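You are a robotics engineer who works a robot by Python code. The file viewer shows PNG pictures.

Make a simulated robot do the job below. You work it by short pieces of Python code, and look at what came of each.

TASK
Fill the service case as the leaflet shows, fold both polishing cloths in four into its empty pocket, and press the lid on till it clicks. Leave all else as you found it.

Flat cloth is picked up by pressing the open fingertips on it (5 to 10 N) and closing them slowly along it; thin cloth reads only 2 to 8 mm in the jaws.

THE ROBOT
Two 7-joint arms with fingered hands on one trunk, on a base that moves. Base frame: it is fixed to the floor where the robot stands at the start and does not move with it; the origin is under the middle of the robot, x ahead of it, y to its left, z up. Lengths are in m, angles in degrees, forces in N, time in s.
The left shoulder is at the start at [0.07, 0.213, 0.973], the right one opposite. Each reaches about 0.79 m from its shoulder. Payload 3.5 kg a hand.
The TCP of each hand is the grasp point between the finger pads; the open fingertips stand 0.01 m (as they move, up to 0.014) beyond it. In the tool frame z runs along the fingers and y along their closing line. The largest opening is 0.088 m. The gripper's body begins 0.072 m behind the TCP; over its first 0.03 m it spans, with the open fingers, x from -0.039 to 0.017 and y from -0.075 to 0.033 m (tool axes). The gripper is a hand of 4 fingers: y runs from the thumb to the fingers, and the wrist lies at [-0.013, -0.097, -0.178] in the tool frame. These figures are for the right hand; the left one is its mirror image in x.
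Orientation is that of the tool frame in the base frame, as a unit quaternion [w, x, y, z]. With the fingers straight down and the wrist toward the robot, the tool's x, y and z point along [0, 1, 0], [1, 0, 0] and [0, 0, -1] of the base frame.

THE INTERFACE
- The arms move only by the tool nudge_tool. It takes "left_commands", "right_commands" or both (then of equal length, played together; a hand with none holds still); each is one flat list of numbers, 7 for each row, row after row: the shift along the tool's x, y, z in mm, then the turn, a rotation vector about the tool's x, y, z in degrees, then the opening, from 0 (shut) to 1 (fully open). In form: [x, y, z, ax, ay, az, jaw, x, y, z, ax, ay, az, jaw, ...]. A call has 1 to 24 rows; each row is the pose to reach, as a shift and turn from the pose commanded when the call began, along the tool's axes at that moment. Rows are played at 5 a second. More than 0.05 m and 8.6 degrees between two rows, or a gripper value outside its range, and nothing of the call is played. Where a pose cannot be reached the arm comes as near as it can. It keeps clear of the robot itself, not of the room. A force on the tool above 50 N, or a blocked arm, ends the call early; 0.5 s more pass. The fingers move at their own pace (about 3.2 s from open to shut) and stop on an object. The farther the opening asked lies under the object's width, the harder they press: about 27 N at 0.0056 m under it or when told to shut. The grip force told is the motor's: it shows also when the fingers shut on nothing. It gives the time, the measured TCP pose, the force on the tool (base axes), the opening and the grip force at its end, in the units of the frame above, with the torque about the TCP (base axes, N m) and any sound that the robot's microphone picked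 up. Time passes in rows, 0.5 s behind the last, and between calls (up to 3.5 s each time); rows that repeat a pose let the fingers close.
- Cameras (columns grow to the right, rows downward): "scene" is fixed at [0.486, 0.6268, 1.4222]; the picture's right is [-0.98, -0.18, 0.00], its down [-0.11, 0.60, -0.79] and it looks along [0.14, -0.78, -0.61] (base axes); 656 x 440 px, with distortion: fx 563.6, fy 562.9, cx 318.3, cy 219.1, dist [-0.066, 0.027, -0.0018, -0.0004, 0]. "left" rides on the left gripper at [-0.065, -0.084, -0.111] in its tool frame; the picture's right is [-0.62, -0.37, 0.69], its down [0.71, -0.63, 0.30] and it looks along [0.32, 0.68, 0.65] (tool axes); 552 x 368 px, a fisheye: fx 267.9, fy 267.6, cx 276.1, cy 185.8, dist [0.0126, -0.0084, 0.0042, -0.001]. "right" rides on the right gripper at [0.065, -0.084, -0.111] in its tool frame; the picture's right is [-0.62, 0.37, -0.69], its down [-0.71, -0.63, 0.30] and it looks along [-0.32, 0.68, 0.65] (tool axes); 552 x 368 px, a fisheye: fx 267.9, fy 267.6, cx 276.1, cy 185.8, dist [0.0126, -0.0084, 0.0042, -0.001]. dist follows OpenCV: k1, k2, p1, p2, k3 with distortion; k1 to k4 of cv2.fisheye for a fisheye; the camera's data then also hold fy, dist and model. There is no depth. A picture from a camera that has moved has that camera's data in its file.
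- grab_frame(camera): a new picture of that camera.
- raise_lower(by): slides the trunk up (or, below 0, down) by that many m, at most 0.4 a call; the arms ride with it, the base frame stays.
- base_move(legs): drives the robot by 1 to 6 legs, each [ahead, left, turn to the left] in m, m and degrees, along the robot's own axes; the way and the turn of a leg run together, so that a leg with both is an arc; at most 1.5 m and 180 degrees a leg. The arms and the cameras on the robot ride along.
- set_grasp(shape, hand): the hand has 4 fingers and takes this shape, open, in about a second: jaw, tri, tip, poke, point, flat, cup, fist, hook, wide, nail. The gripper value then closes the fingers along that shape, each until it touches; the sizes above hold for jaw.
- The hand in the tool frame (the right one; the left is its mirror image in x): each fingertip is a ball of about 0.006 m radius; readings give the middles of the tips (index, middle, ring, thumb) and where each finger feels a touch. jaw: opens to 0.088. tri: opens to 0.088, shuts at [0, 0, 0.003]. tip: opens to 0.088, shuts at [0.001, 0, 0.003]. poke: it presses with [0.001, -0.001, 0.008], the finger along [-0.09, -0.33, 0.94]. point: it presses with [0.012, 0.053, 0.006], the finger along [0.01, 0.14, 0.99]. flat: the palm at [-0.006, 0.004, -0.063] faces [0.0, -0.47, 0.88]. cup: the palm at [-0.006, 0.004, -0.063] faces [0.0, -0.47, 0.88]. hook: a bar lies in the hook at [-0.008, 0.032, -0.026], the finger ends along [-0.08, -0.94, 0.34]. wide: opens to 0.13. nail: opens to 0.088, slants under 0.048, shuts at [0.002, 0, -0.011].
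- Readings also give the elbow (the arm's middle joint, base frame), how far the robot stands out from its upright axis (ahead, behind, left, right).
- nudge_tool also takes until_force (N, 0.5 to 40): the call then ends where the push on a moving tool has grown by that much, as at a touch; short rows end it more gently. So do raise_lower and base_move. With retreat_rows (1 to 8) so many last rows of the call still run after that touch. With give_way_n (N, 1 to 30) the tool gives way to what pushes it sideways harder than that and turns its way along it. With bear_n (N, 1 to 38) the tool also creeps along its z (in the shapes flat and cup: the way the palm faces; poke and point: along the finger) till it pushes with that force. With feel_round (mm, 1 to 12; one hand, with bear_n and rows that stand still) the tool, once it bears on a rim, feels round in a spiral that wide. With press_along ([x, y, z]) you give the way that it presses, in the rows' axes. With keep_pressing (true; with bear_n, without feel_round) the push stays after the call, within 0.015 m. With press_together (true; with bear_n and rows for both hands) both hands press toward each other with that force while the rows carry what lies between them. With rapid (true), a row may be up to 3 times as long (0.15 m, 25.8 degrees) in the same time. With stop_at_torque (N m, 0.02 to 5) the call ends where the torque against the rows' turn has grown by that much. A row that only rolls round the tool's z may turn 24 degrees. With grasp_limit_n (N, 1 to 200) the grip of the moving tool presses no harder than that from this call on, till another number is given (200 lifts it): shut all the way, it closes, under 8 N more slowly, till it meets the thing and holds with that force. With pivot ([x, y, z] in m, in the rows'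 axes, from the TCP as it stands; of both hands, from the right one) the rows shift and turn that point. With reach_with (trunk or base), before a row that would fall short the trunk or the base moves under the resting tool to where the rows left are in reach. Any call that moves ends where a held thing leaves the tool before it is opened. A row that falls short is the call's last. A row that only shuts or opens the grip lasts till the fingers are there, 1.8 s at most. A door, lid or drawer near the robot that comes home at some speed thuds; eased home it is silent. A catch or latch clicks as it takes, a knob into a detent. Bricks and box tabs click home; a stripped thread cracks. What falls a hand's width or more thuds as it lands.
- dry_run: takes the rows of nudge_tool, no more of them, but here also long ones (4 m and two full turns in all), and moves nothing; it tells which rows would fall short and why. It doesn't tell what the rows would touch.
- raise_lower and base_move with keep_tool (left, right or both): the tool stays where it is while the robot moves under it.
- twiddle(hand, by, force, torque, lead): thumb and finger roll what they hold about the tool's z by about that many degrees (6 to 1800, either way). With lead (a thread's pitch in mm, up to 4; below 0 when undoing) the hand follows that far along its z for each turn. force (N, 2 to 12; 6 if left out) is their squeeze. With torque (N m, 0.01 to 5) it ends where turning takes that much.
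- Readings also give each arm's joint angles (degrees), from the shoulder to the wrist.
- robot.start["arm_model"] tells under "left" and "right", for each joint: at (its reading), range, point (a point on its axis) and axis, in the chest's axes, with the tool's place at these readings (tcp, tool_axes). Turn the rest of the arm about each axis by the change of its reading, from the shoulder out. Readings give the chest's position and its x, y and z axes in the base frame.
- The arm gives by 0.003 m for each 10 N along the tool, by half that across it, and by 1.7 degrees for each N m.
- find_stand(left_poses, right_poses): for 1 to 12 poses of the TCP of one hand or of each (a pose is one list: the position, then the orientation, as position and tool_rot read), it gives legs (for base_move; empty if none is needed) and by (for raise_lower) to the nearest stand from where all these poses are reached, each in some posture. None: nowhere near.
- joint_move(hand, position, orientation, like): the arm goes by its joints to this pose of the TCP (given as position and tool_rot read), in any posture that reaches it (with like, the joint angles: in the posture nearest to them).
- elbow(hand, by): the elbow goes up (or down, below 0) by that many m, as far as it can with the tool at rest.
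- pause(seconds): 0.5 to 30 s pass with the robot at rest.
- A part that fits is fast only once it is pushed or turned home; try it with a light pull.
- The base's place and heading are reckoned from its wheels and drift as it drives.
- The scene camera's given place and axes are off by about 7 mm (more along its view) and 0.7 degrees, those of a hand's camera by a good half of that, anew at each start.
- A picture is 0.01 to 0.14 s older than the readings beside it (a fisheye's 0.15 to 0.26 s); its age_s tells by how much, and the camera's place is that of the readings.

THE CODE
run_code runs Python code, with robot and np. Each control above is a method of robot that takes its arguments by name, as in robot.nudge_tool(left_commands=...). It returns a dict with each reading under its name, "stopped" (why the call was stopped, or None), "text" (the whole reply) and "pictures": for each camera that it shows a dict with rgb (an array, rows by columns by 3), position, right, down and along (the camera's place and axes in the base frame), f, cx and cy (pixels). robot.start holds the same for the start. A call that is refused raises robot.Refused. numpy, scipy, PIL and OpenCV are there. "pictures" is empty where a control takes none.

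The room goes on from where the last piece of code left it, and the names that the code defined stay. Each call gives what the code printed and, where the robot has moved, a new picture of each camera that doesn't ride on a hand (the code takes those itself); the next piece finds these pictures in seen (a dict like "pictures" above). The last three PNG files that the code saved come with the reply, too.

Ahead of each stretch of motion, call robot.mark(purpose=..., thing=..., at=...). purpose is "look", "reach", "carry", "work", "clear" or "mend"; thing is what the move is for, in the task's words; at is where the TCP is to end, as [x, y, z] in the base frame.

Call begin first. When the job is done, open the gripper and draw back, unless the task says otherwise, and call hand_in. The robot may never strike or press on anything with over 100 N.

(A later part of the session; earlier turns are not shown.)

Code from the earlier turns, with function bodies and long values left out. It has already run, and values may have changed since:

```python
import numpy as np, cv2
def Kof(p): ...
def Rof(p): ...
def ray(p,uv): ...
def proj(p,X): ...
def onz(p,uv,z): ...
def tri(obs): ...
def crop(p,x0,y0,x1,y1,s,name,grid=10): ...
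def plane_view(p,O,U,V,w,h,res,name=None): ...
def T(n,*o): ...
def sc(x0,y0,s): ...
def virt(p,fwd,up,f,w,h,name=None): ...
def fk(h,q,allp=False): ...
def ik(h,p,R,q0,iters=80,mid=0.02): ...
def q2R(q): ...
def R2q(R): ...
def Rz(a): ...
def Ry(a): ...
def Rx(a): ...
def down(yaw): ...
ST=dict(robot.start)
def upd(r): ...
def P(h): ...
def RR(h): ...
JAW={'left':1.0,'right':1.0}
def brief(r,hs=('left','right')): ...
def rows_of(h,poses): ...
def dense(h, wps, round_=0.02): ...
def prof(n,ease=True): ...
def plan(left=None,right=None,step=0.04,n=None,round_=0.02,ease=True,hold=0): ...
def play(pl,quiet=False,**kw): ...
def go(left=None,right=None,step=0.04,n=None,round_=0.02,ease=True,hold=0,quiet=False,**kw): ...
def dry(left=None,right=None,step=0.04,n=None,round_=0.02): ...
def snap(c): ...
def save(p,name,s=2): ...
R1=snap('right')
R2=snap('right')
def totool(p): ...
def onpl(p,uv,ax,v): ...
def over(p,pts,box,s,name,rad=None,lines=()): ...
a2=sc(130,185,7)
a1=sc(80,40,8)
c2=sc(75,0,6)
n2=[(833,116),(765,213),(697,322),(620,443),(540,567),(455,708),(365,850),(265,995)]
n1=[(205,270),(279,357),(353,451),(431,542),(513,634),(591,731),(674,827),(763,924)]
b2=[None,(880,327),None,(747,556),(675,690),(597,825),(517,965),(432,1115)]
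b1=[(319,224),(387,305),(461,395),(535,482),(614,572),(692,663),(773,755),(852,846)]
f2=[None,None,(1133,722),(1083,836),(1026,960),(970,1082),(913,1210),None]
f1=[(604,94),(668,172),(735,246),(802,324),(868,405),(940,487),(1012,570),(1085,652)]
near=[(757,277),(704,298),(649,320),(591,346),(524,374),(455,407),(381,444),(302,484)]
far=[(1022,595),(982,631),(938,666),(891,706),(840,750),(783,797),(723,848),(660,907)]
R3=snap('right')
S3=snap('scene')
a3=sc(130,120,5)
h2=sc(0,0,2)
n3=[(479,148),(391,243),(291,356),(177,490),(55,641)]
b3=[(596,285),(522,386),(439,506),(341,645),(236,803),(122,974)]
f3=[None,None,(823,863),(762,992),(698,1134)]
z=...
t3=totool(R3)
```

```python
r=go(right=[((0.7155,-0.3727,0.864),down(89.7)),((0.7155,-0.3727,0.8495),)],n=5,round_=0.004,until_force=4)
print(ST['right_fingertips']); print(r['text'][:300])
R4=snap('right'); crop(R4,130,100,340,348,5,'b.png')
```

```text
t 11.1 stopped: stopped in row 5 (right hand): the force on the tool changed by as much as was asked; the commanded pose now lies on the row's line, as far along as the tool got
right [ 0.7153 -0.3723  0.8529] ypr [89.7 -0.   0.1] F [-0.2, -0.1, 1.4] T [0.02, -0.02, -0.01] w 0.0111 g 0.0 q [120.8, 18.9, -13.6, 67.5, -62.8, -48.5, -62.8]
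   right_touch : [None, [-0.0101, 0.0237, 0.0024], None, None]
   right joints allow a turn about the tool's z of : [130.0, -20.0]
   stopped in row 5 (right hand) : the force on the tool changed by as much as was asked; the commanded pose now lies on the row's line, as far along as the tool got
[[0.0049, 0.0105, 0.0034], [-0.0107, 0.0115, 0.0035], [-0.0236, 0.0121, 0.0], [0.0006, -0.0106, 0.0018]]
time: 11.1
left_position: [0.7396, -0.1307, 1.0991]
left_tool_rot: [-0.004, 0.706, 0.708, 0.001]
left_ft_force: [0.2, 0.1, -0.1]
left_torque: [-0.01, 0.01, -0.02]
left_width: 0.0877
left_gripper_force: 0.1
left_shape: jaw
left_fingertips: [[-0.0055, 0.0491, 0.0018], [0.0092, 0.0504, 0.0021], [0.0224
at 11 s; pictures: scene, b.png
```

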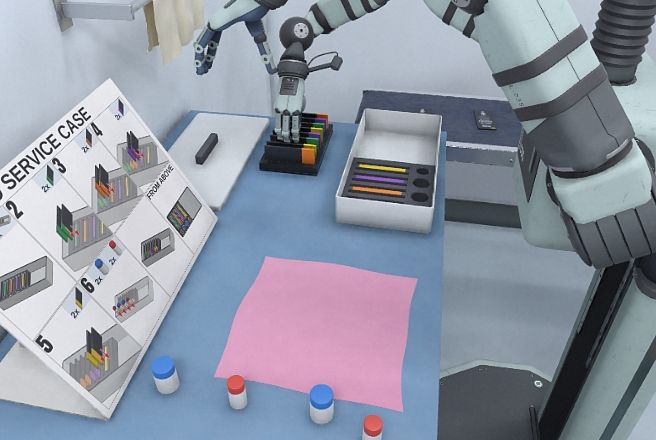

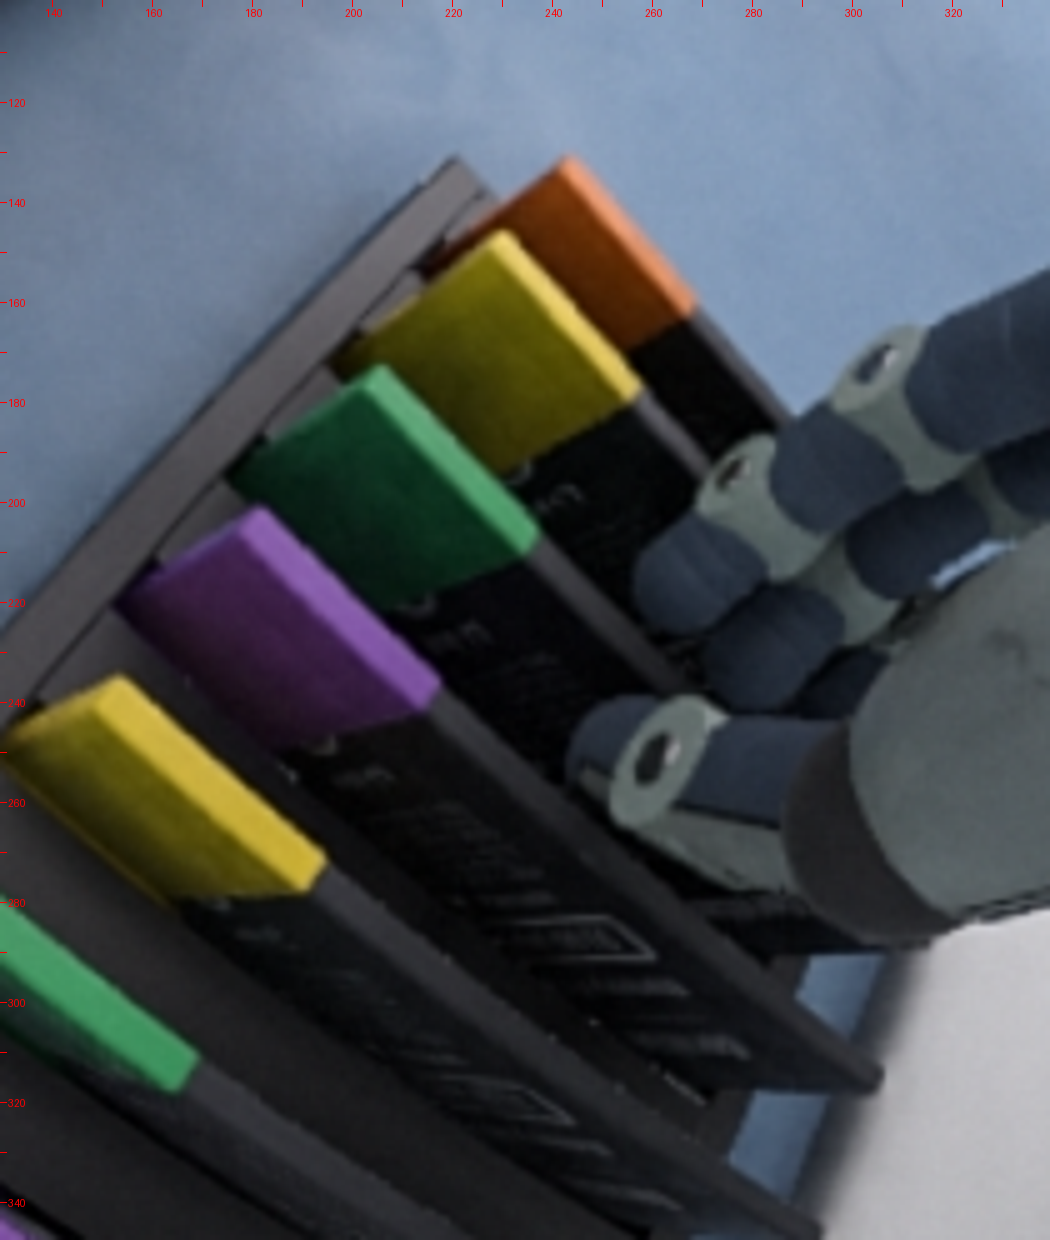

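```python
a4=sc(130,100,5)
n4=[(568,158),(499,234),(376,370),(251,513),(110,681)]
b4=[(692,310),(637,393),(534,545),(435,696),(318,874),(189,1073)]
for i in (0,2,4): T(f'near{i}',(R2,a2(*n2[i])),(R3,a3(*n3[i])),(R4,a4(*n4[i])))
for i in (0,2,4,5): T(f'band{i}',(R3,a3(*b3[i])),(R4,a4(*b4[i])))
for z in (0.85,0.853): print(z); print(onz(R4,[a4(*u) for u in b4],z))
robot.mark(purpose='mend',thing='first green card',at=[0.7155,-0.3727,0.872])
r=go(right=[((0.7155,-0.3727,0.873),)],n=2)
r=upd(robot.set_grasp(shape='tip',hand='right')); JAW['right']=1.0; brief(r,('right',)); print(ST['right_fingertips'])
robot.mark(purpose='reach',thing='first green card',at=[0.7155,-0.3727,0.848])
r=play({'right':[(np.array((0.7155,-0.3727,0.873)),down(89.7),0.009/0.088)]*2+[(np.array((0.7155,-0.3727,0.871-0.001*k)),down(89.7),0.009/0.088) for k in range(6)]}); print(ST['right_fingertips'])
R5=snap('right'); crop(R5,130,100,400,348,4,'b.png'); S5=snap('scene'); crop(S5,250,70,350,180,10,'c.png')
```

```text
near0 [ 0.6659 -0.3282  0.8516] [array([-0.5,  0.1]), array([0.5, 0. ]), array([ 0.3, -0.2])]
near2 [ 0.6657 -0.3724  0.8515] [array([-0.6,  0.5]), array([ 0.9, -0.1]), array([ 0.2, -0.7])]
near4 [ 0.6648 -0.4177  0.8548] [array([-0.3,  0.8]), array([ 0.3, -0.4]), array([ 0.3, -1.2])]
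band0 [ 0.6913 -0.3289  0.8511] [array([0.1, 0.2]), array([-0.2, -0.2])]
band2 [ 0.6925 -0.3707  0.8475] [array([0.3, 0.5]), array([-0.3, -0.5])]
band4 [ 0.6904 -0.4181  0.853 ] [array([0.2, 0.6]), array([-0.3, -0.6])]
band5 [ 0.6887 -0.4406  0.8575] [array([0. , 0.5]), array([-0.1, -0.6])]
0.85
[[ 0.6919 -0.3277  0.85  ]
 [ 0.692  -0.3454  0.85  ]
 [ 0.6919 -0.3726  0.85  ]
 [ 0.6919 -0.3947  0.85  ]
 [ 0.6918 -0.4172  0.85  ]
 [ 0.6916 -0.4397  0.85  ]]
0.853
[[ 0.6908 -0.3311  0.853 ]
 [ 0.6909 -0.3483  0.853 ]
 [ 0.6908 -0.3748  0.853 ]
 [ 0.6908 -0.3963  0.853 ]
 [ 0.6907 -0.4182  0.853 ]
 [ 0.6905 -0.4401  0.853 ]]
t 12.0 stopped: None
right [ 0.715  -0.3733  0.8722] ypr [89.7  0.1  0. ] F [0.1, 0.0, 0.0] T [0.01, 0.01, 0.0] w 0.0111 g 0.1 q [123.2, 19.3, -13.2, 67.6, -63.3, -50.7, -61.0]
   right joints allow a turn about the tool's z of : [120.0, -20.0]
t 12.9 stopped: None
right [ 0.715  -0.3732  0.8724] ypr [89.7  0.1  0. ] F [0.0, 0.1, 0.0] T [0.0, 0.0, -0.01] w 0.0818 g 0.2 q [123.2, 19.3, -13.2, 67.6, -63.3, -50.7, -61.0]
[[-0.0005, 0.0491, 0.0022], [-0.008, -0.0031, -0.0392], [-0.0208, -0.0064, -0.0424], [0.0004, -0.0493, 0.0006]]
t 15.0 stopped: None
right [ 0.7159 -0.3728  0.8657] ypr [89.7  0.  -0. ] F [0.0, 0.1, 0.3] T [-0.02, 0.0, 0.0] w 0.0107 g 0.1 q [122.3, 19.2, -13.2, 67.3, -63.1, -50.0, -61.5]
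   right joints allow a turn about the tool's z of : [120.0, -20.0]
[[0.0028, 0.0049, 0.0007], [-0.0072, -0.0027, -0.0406], [-0.0208, -0.0057, -0.047], [0.001, -0.005, 0.0012]]
at 15 s; pictures: scene, b.png, c.png
```

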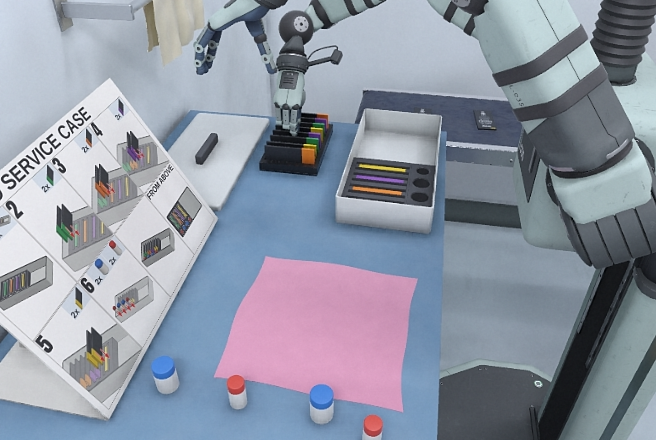

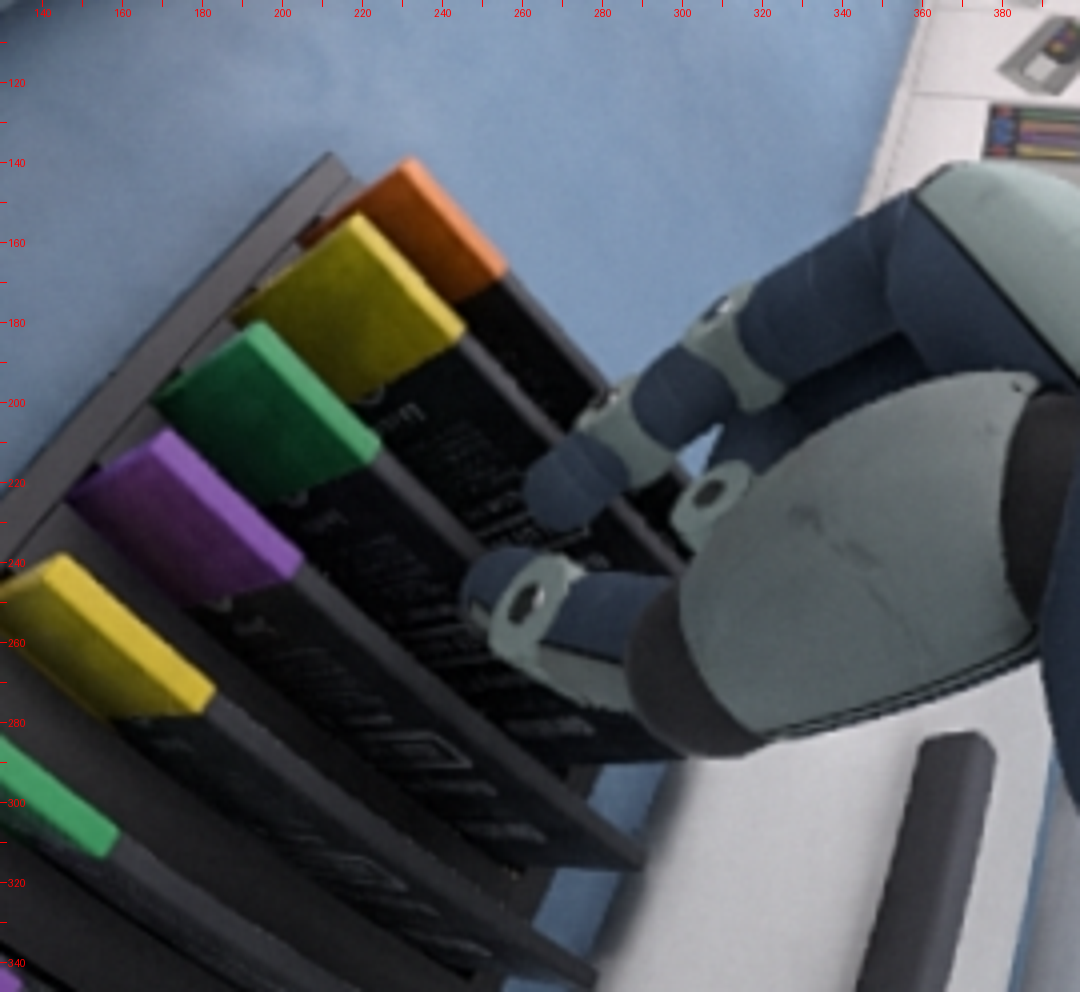

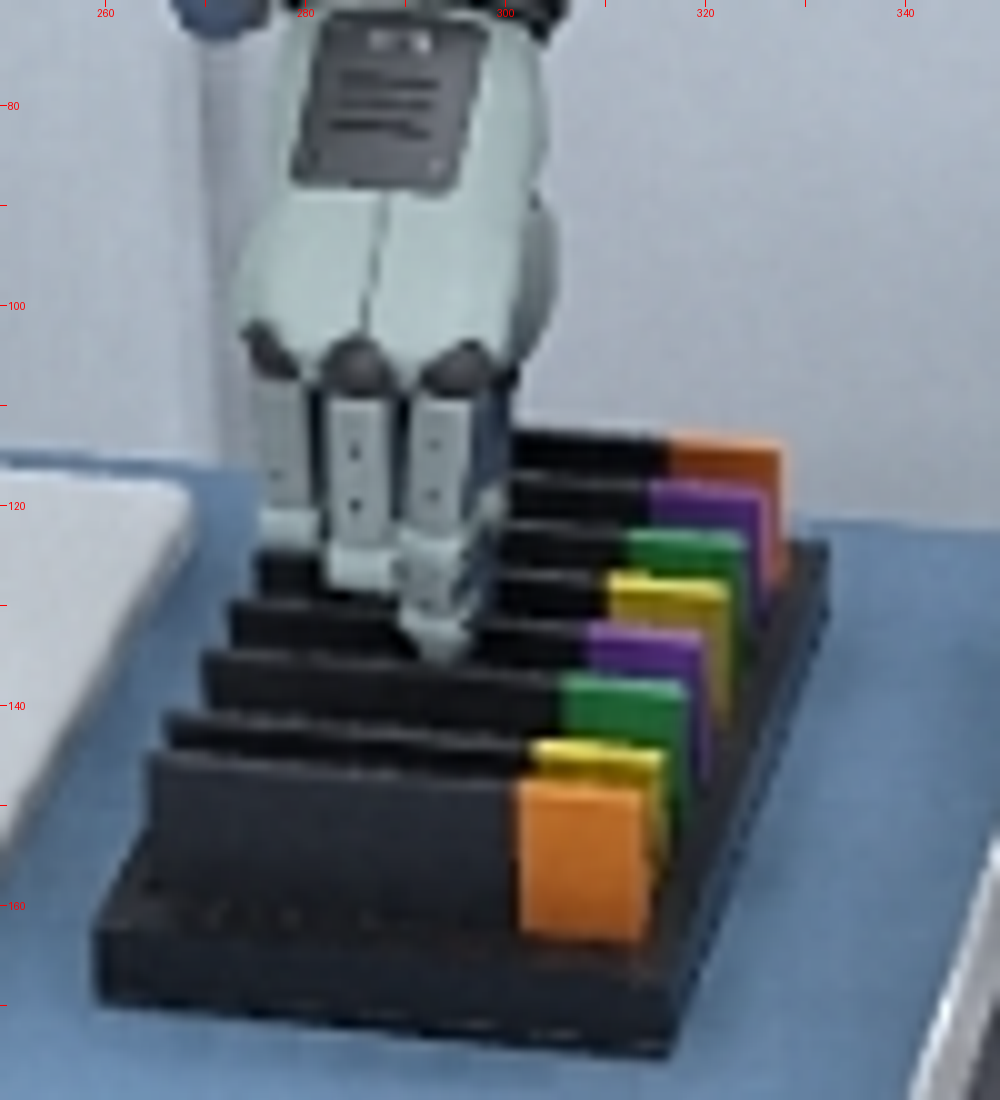

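```python
r=go(right=[((0.7165,-0.3730,0.8455),down(89.7))],n=5,until_force=4); print(ST['right_fingertips'])
R6=snap('right'); crop(R6,130,100,400,348,4,'b.png')
```

```text
t 16.4 stopped: None
right [ 0.7165 -0.3726  0.8457] ypr [89.5  0.1  0. ] F [-0.1, 0.1, 0.1] T [-0.02, -0.01, 0.0] w 0.0085 g 0.0 q [119.8, 18.9, -13.5, 67.0, -62.5, -48.1, -63.2]
   right joints allow a turn about the tool's z of : [130.0, -20.0]
[[0.0, 0.0114, 0.0026], [-0.0081, -0.0029, -0.0393], [-0.0199, -0.0061, -0.0454], [-0.0001, -0.0117, 0.0033]]
at 16 s; pictures: scene, b.png
```

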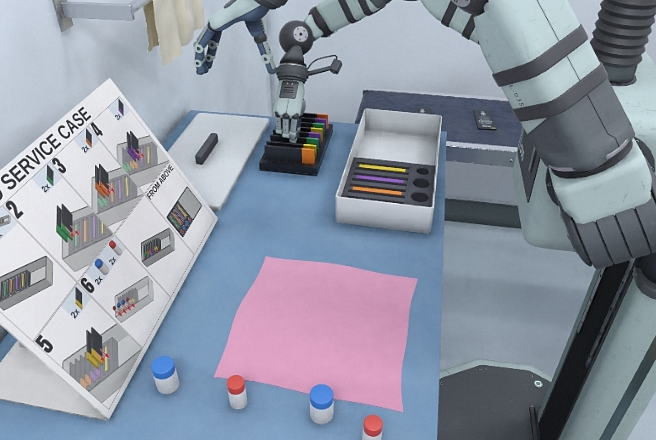

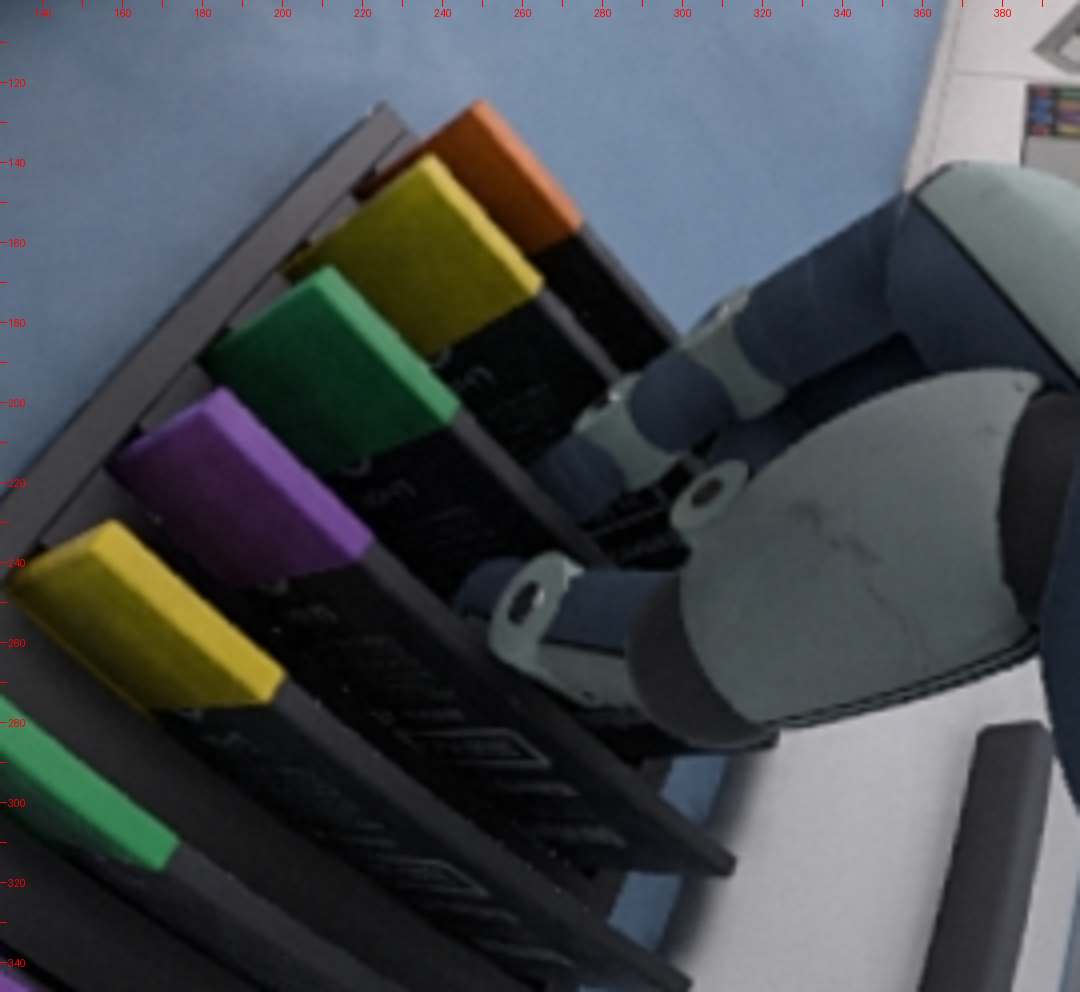

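```python
def grip(h,j,n=2,quiet=False,**kw):
    hs=[h] if isinstance(h,str) else h
    r=upd(robot.nudge_tool(**{k+'_commands':[0,0,0,0,0,0,float(j)]*n for k in hs},**kw))
    for k in hs: JAW[k]=j
    if not quiet: brief(r,hs); print([ST[k+'_fingertips'] for k in hs])
    return r
r=grip('right',0)
robot.mark(purpose='carry',thing='first green card',at=[0.53,-0.188,0.85])
if r['right_width']>0.001:
    p=P('right')
    r=go(right=[(p+[0,0,0.072],)],step=0.016); print(ST['right_fingertips'])
R7=snap('right'); save(R7,'a.png'); S7=snap('scene'); crop(S7,250,70,350,180,10,'c.png')
```

```text
t 17.5 stopped: None
right [ 0.7164 -0.3725  0.8457] ypr [89.5  0.1  0. ] F [0.0, 0.6, 0.2] T [-0.01, -0.01, -0.03] w 0.0 g 27.3 q [119.8, 18.9, -13.5, 67.0, -62.5, -48.0, -63.2]
   left_mean force : [0.01, 0.16, 0.02]
   right_mean force : [-0.08, 0.19, 0.42]
   right_touch : [[0.0007, 0.0032, 0.0029], None, None, [0.0, -0.0009, 0.0016]]
   right joints allow a turn about the tool's z of : [130.0, -20.0]
[[[0.0012, 0.006, 0.0025], [-0.0072, -0.003, -0.0427], [-0.0207, -0.0056, -0.0486], [0.0002, -0.0037, 0.0019]]]
at 18 s; pictures: scene, a.png, c.png
```

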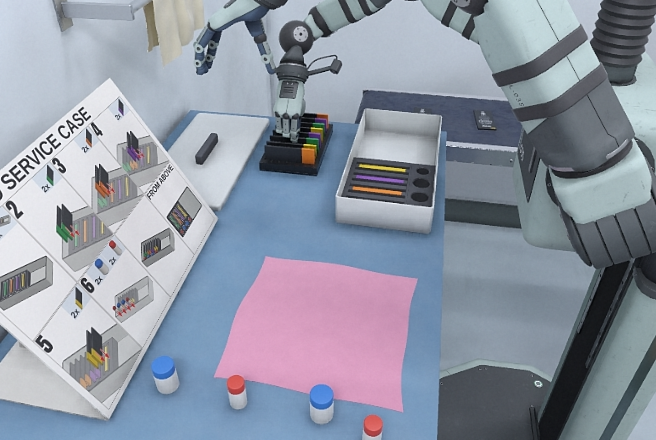

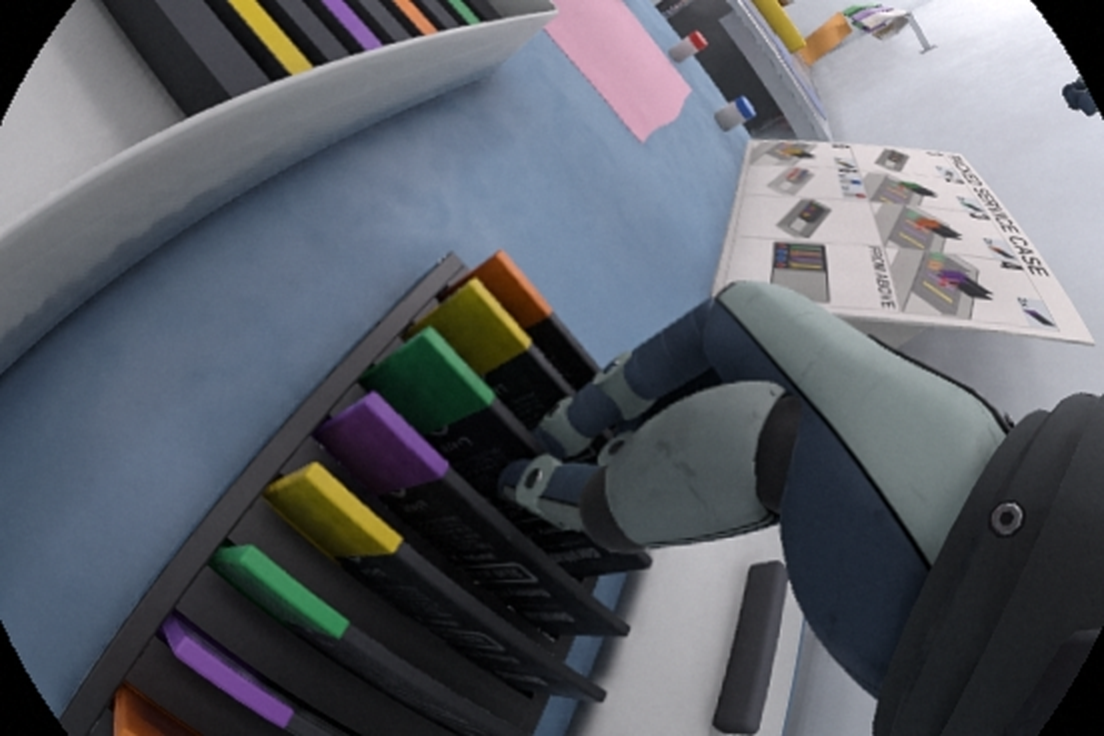

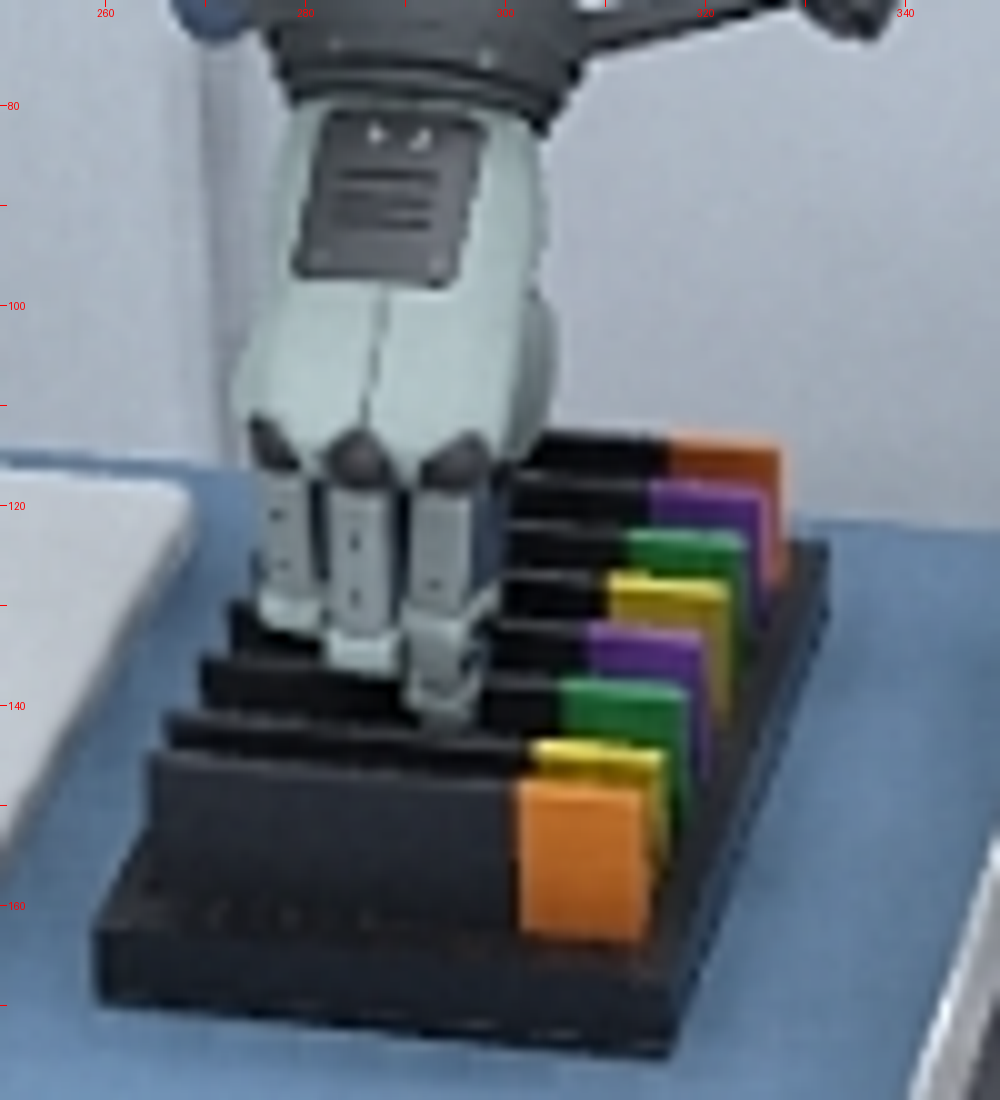

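```python
p=P('right')
r=go(right=[(p+[0,0,0.072],)],step=0.016); print(ST['right_fingertips'])
R8=snap('right'); crop(R8,130,100,400,348,4,'b.png'); S8=snap('scene'); crop(S8,250,60,350,170,10,'c.png')
```

```text
t 19.3 stopped: None
right [ 0.716  -0.3733  0.9178] ypr [89.8  0.  -0. ] F [0.1, 0.1, 0.2] T [-0.02, 0.01, 0.0] w 0.0022 g 26.7 q [127.7, 21.0, -10.2, 66.0, -64.3, -56.7, -55.9]
   right joints allow a turn about the tool's z of : [110.0, -10.0]
[[0.0068, -0.02, -0.011], [-0.0071, -0.0001, -0.0487], [-0.0207, -0.0031, -0.055], [-0.0036, 0.0122, -0.0053]]
at 19 s; pictures: scene, b.png, c.png
```

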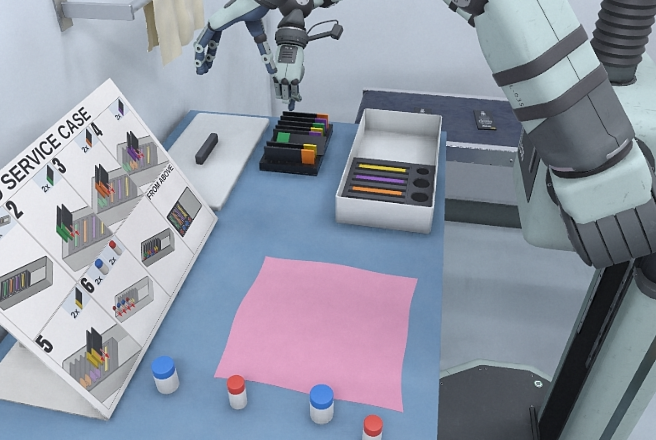

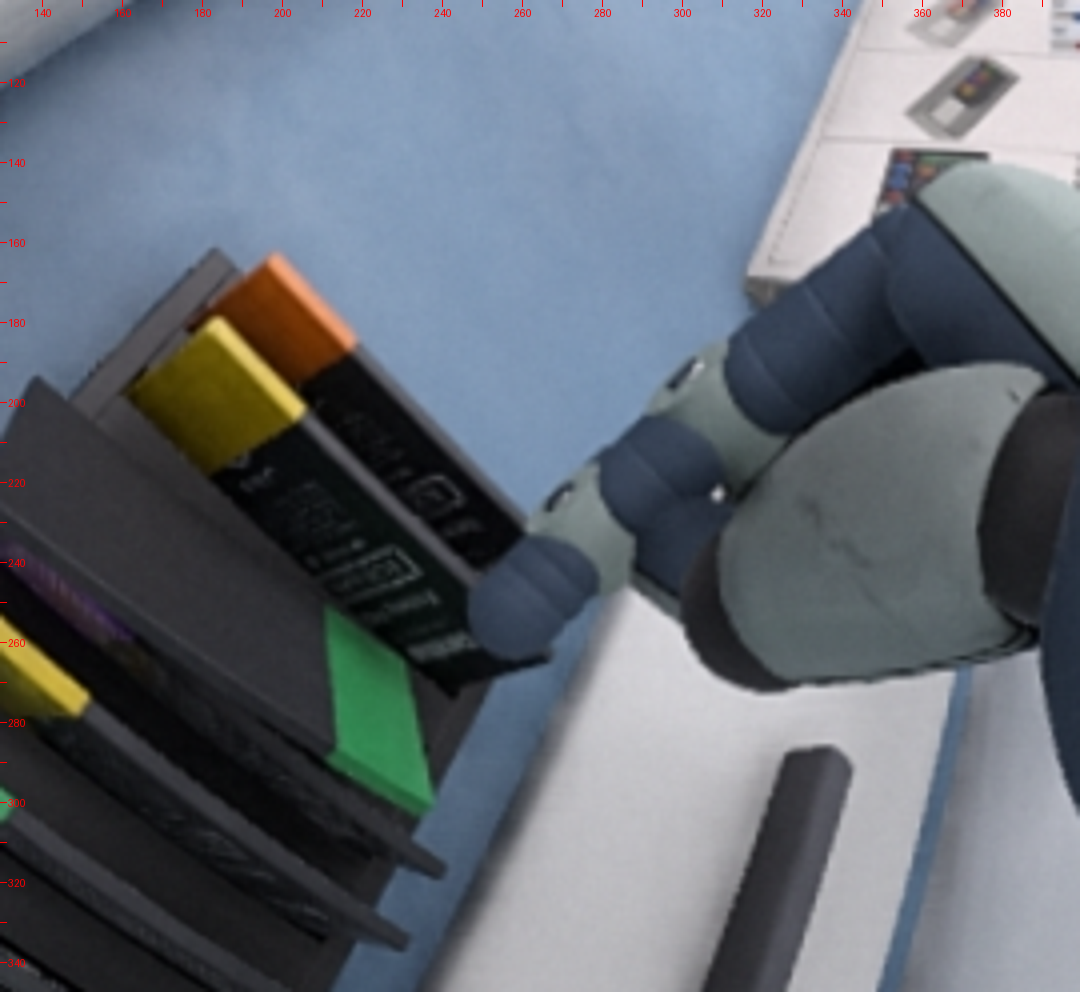

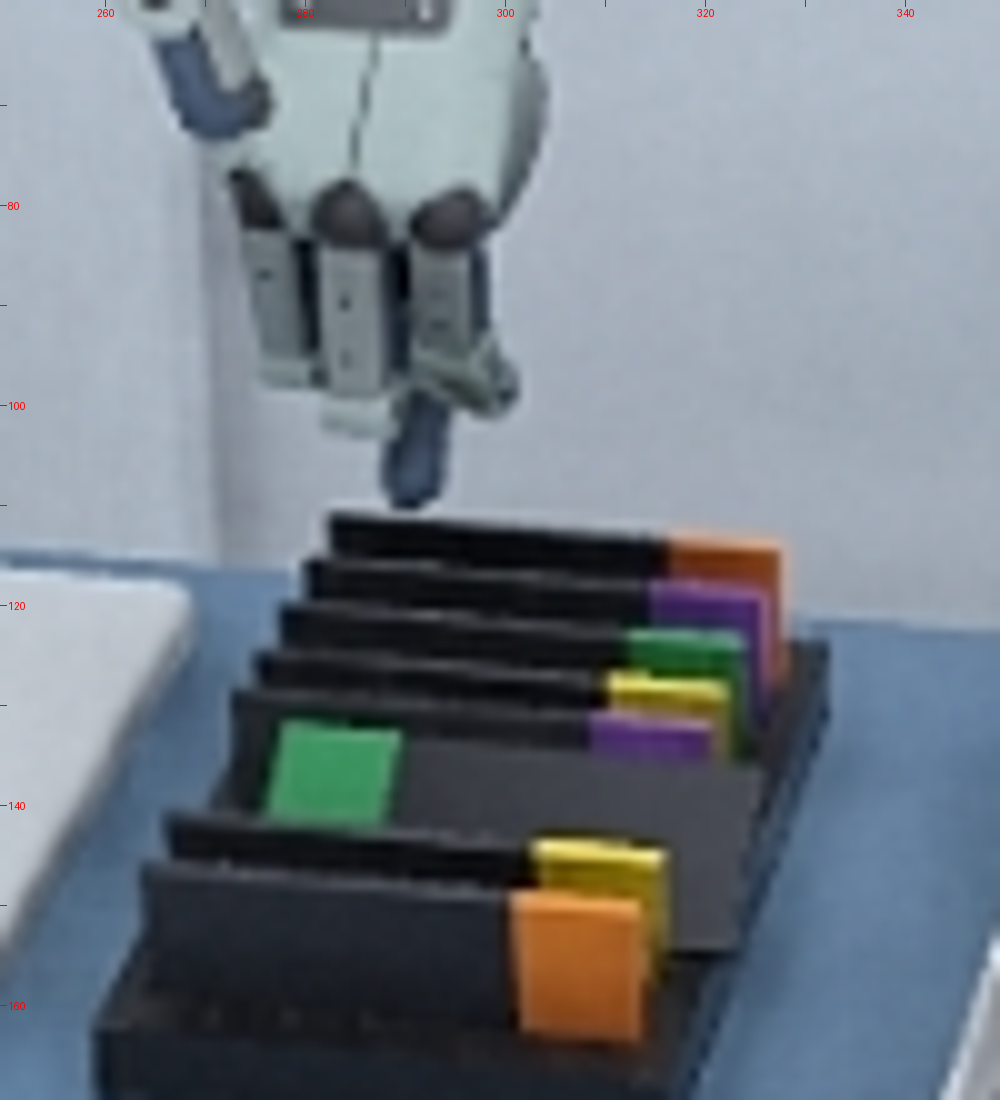

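```python
robot.mark(purpose='reach',thing='second green card',at=[0.7165,-0.4398,0.8455])
r=go(right=[((0.7162,-0.41,0.905),down(89.7),0.03/0.088),((0.7165,-0.4398,0.885),None,0.009/0.088),((0.7165,-0.4398,0.868),)],n=9,grasp_limit_n=7); print(ST['right_fingertips'])
R9=snap('right'); crop(R9,130,40,400,310,4,'b.png'); crop(R8,90,150,290,350,5,'a.png')
```

```text
t 21.6 stopped: None
right [ 0.7169 -0.4393  0.8679] ypr [89.8  0.  -0. ] F [0.1, 0.0, 0.4] T [-0.02, 0.0, 0.01] w 0.0096 g 0.1 q [117.7, 30.2, -6.8, 55.3, -64.8, -62.6, -60.6]
   right joints allow a turn about the tool's z of : [350.0, -10.0]
[[0.0, 0.01, 0.0041], [-0.0067, -0.0025, -0.0397], [-0.0218, -0.0063, -0.0466], [-0.0004, -0.0119, 0.0019]]
at 22 s; pictures: scene, b.png, a.png
```

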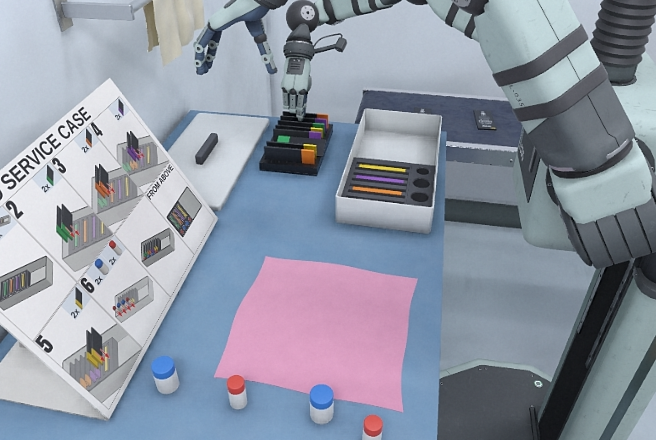

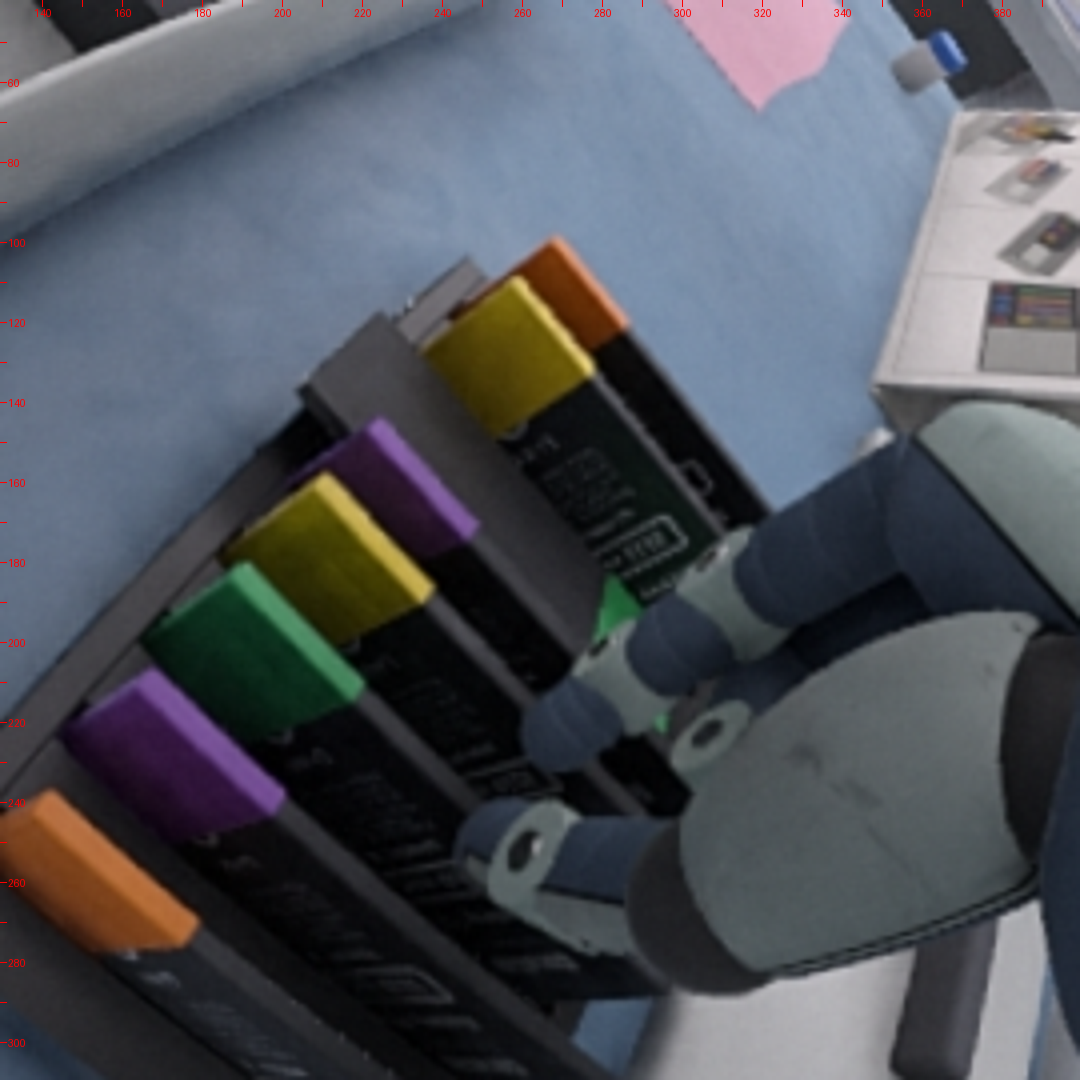

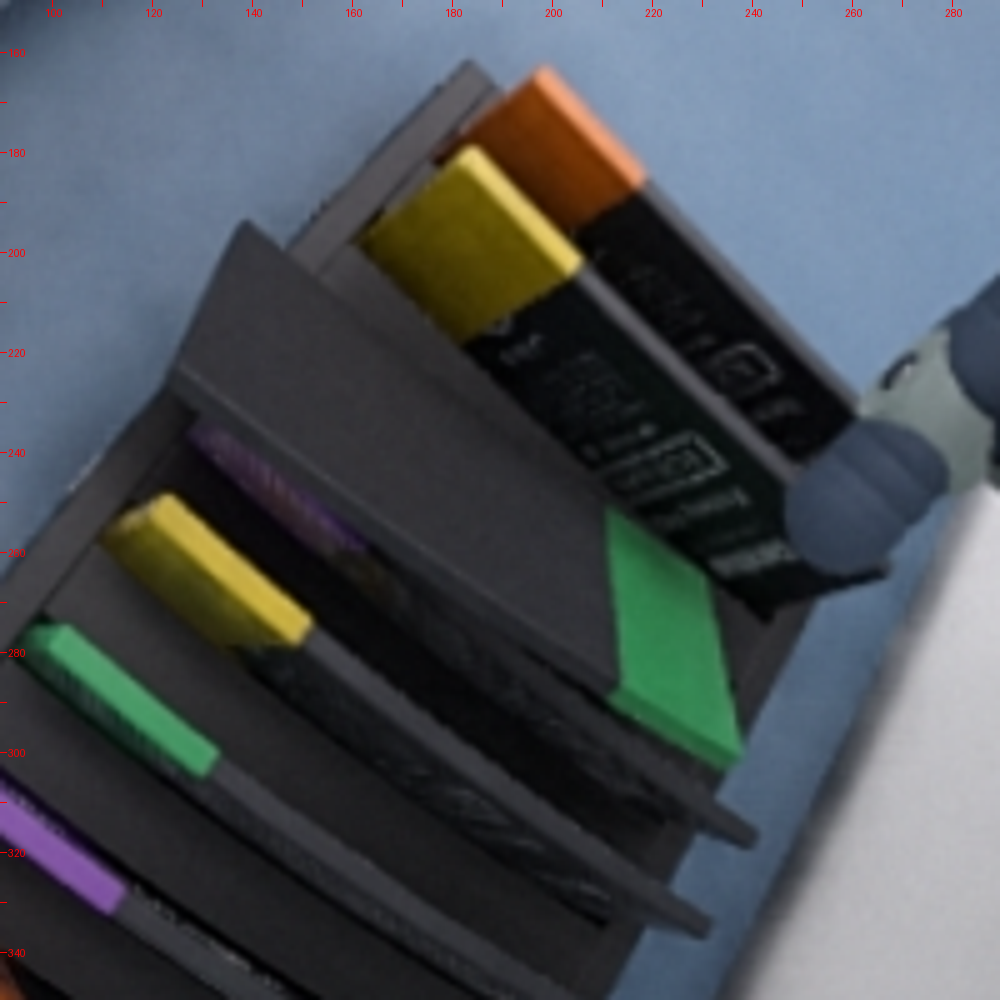

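```python
S9=snap('scene'); crop(S9,250,100,350,180,11,'c.png')
a9=sc(130,40,4)
b9=[(627,325),(592,372),(476,530),(433,592),(361,692),(281,805),(194,931)]
print(onz(R9,[a9(*u) for u in b9],0.851))
n9=[(556,240),(516,281),(376,423),(322,477),(241,569),(144,676),(42,797)]
print(onz(R9,[a9(*u) for u in n9],0.851))
crop(R9,190,90,310,230,8,'b.png')
```

```text
[[ 0.6912 -0.3259  0.851 ]
 [ 0.6913 -0.3472  0.851 ]
 [ 0.6913 -0.4013  0.851 ]
 [ 0.6916 -0.4174  0.851 ]
 [ 0.6914 -0.4403  0.851 ]
 [ 0.6913 -0.4624  0.851 ]
 [ 0.6912 -0.4841  0.851 ]]
[[ 0.6668 -0.3265  0.851 ]
 [ 0.6669 -0.3474  0.851 ]
 [ 0.6666 -0.4021  0.851 ]
 [ 0.6662 -0.4181  0.851 ]
 [ 0.6664 -0.4403  0.851 ]
 [ 0.6661 -0.4626  0.851 ]
 [ 0.6659 -0.4841  0.851 ]]
at 22 s; pictures: c.png, b.png
```

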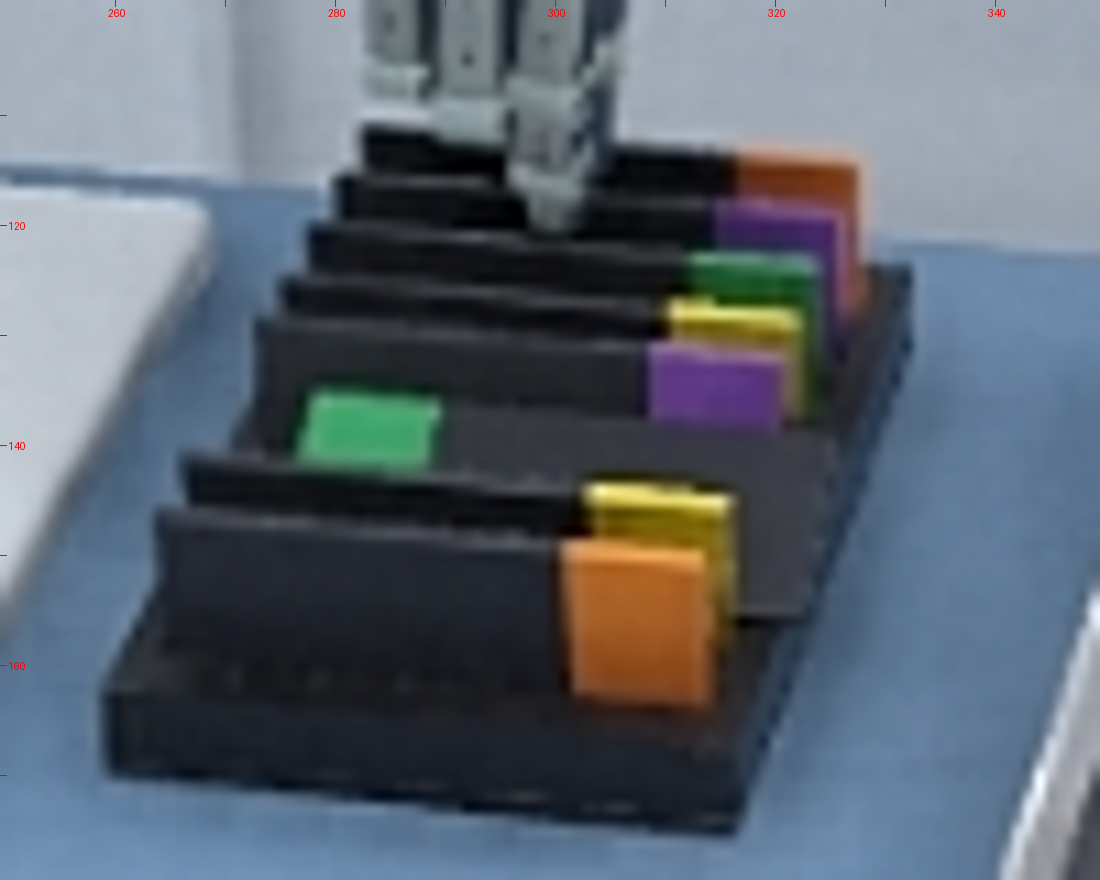

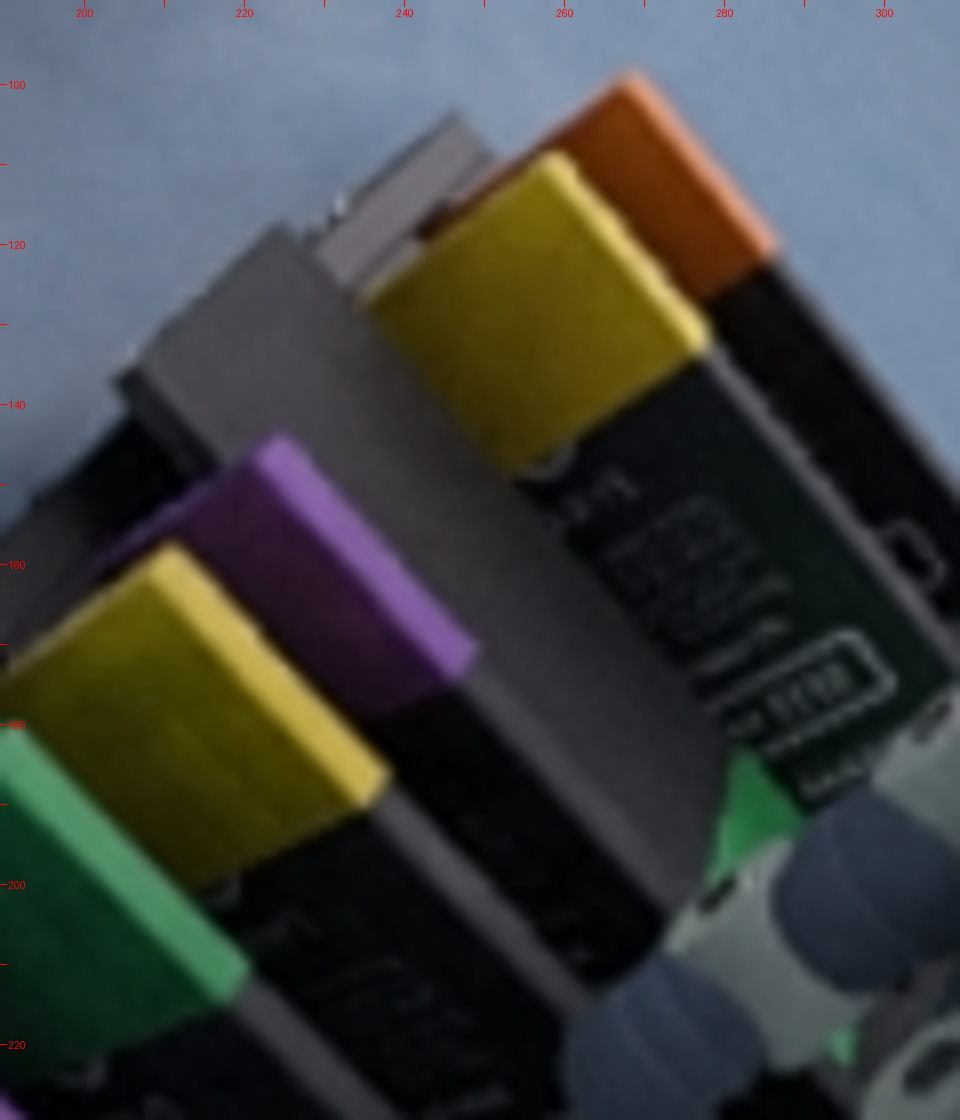

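```python
r=go(right=[((0.7165,-0.4398,0.8455),down(89.7))],n=5,until_force=4); print(ST['right_fingertips'])
if not r['stopped']:
    r=grip('right',0,n=3,grasp_limit_n=7)
R10=snap('right'); crop(R10,130,100,400,348,4,'b.png')
```

```text
t 23.2 stopped: None
right [ 0.7173 -0.4401  0.8454] ypr [89.5  0.  -0. ] F [0.0, 0.0, 0.2] T [-0.02, 0.0, 0.0] w 0.0104 g 0.2 q [114.8, 29.9, -7.5, 54.7, -64.5, -60.2, -62.6]
   right joints allow a turn about the tool's z of : [350.0, -10.0]
[[0.0004, 0.0109, 0.0028], [-0.0067, -0.0025, -0.0397], [-0.0218, -0.0063, -0.0466], [-0.0001, -0.0127, 0.0016]]
t 24.9 stopped: None
right [ 0.7173 -0.4402  0.8453] ypr [89.5  0.  -0. ] F [0.1, 0.1, 0.3] T [-0.02, 0.01, 0.0] w 0.0019 g 6.9 q [114.8, 29.9, -7.5, 54.7, -64.5, -60.1, -62.6]
   left_mean force : [0.02, 0.15, 0.07]
   right_mean force : [0.02, 0.07, 0.42]
   right_touch : [[0.0019, 0.0019, 0.0033], None, None, [0.0004, -0.0019, 0.0017]]
   right joints allow a turn about the tool's z of : [350.0, -10.0]
[[[0.0009, 0.0045, 0.0035], [-0.0068, -0.0029, -0.0469], [-0.0203, -0.0061, -0.0522], [0.0007, -0.0072, 0.0021]]]
at 25 s; pictures: scene, b.png
```

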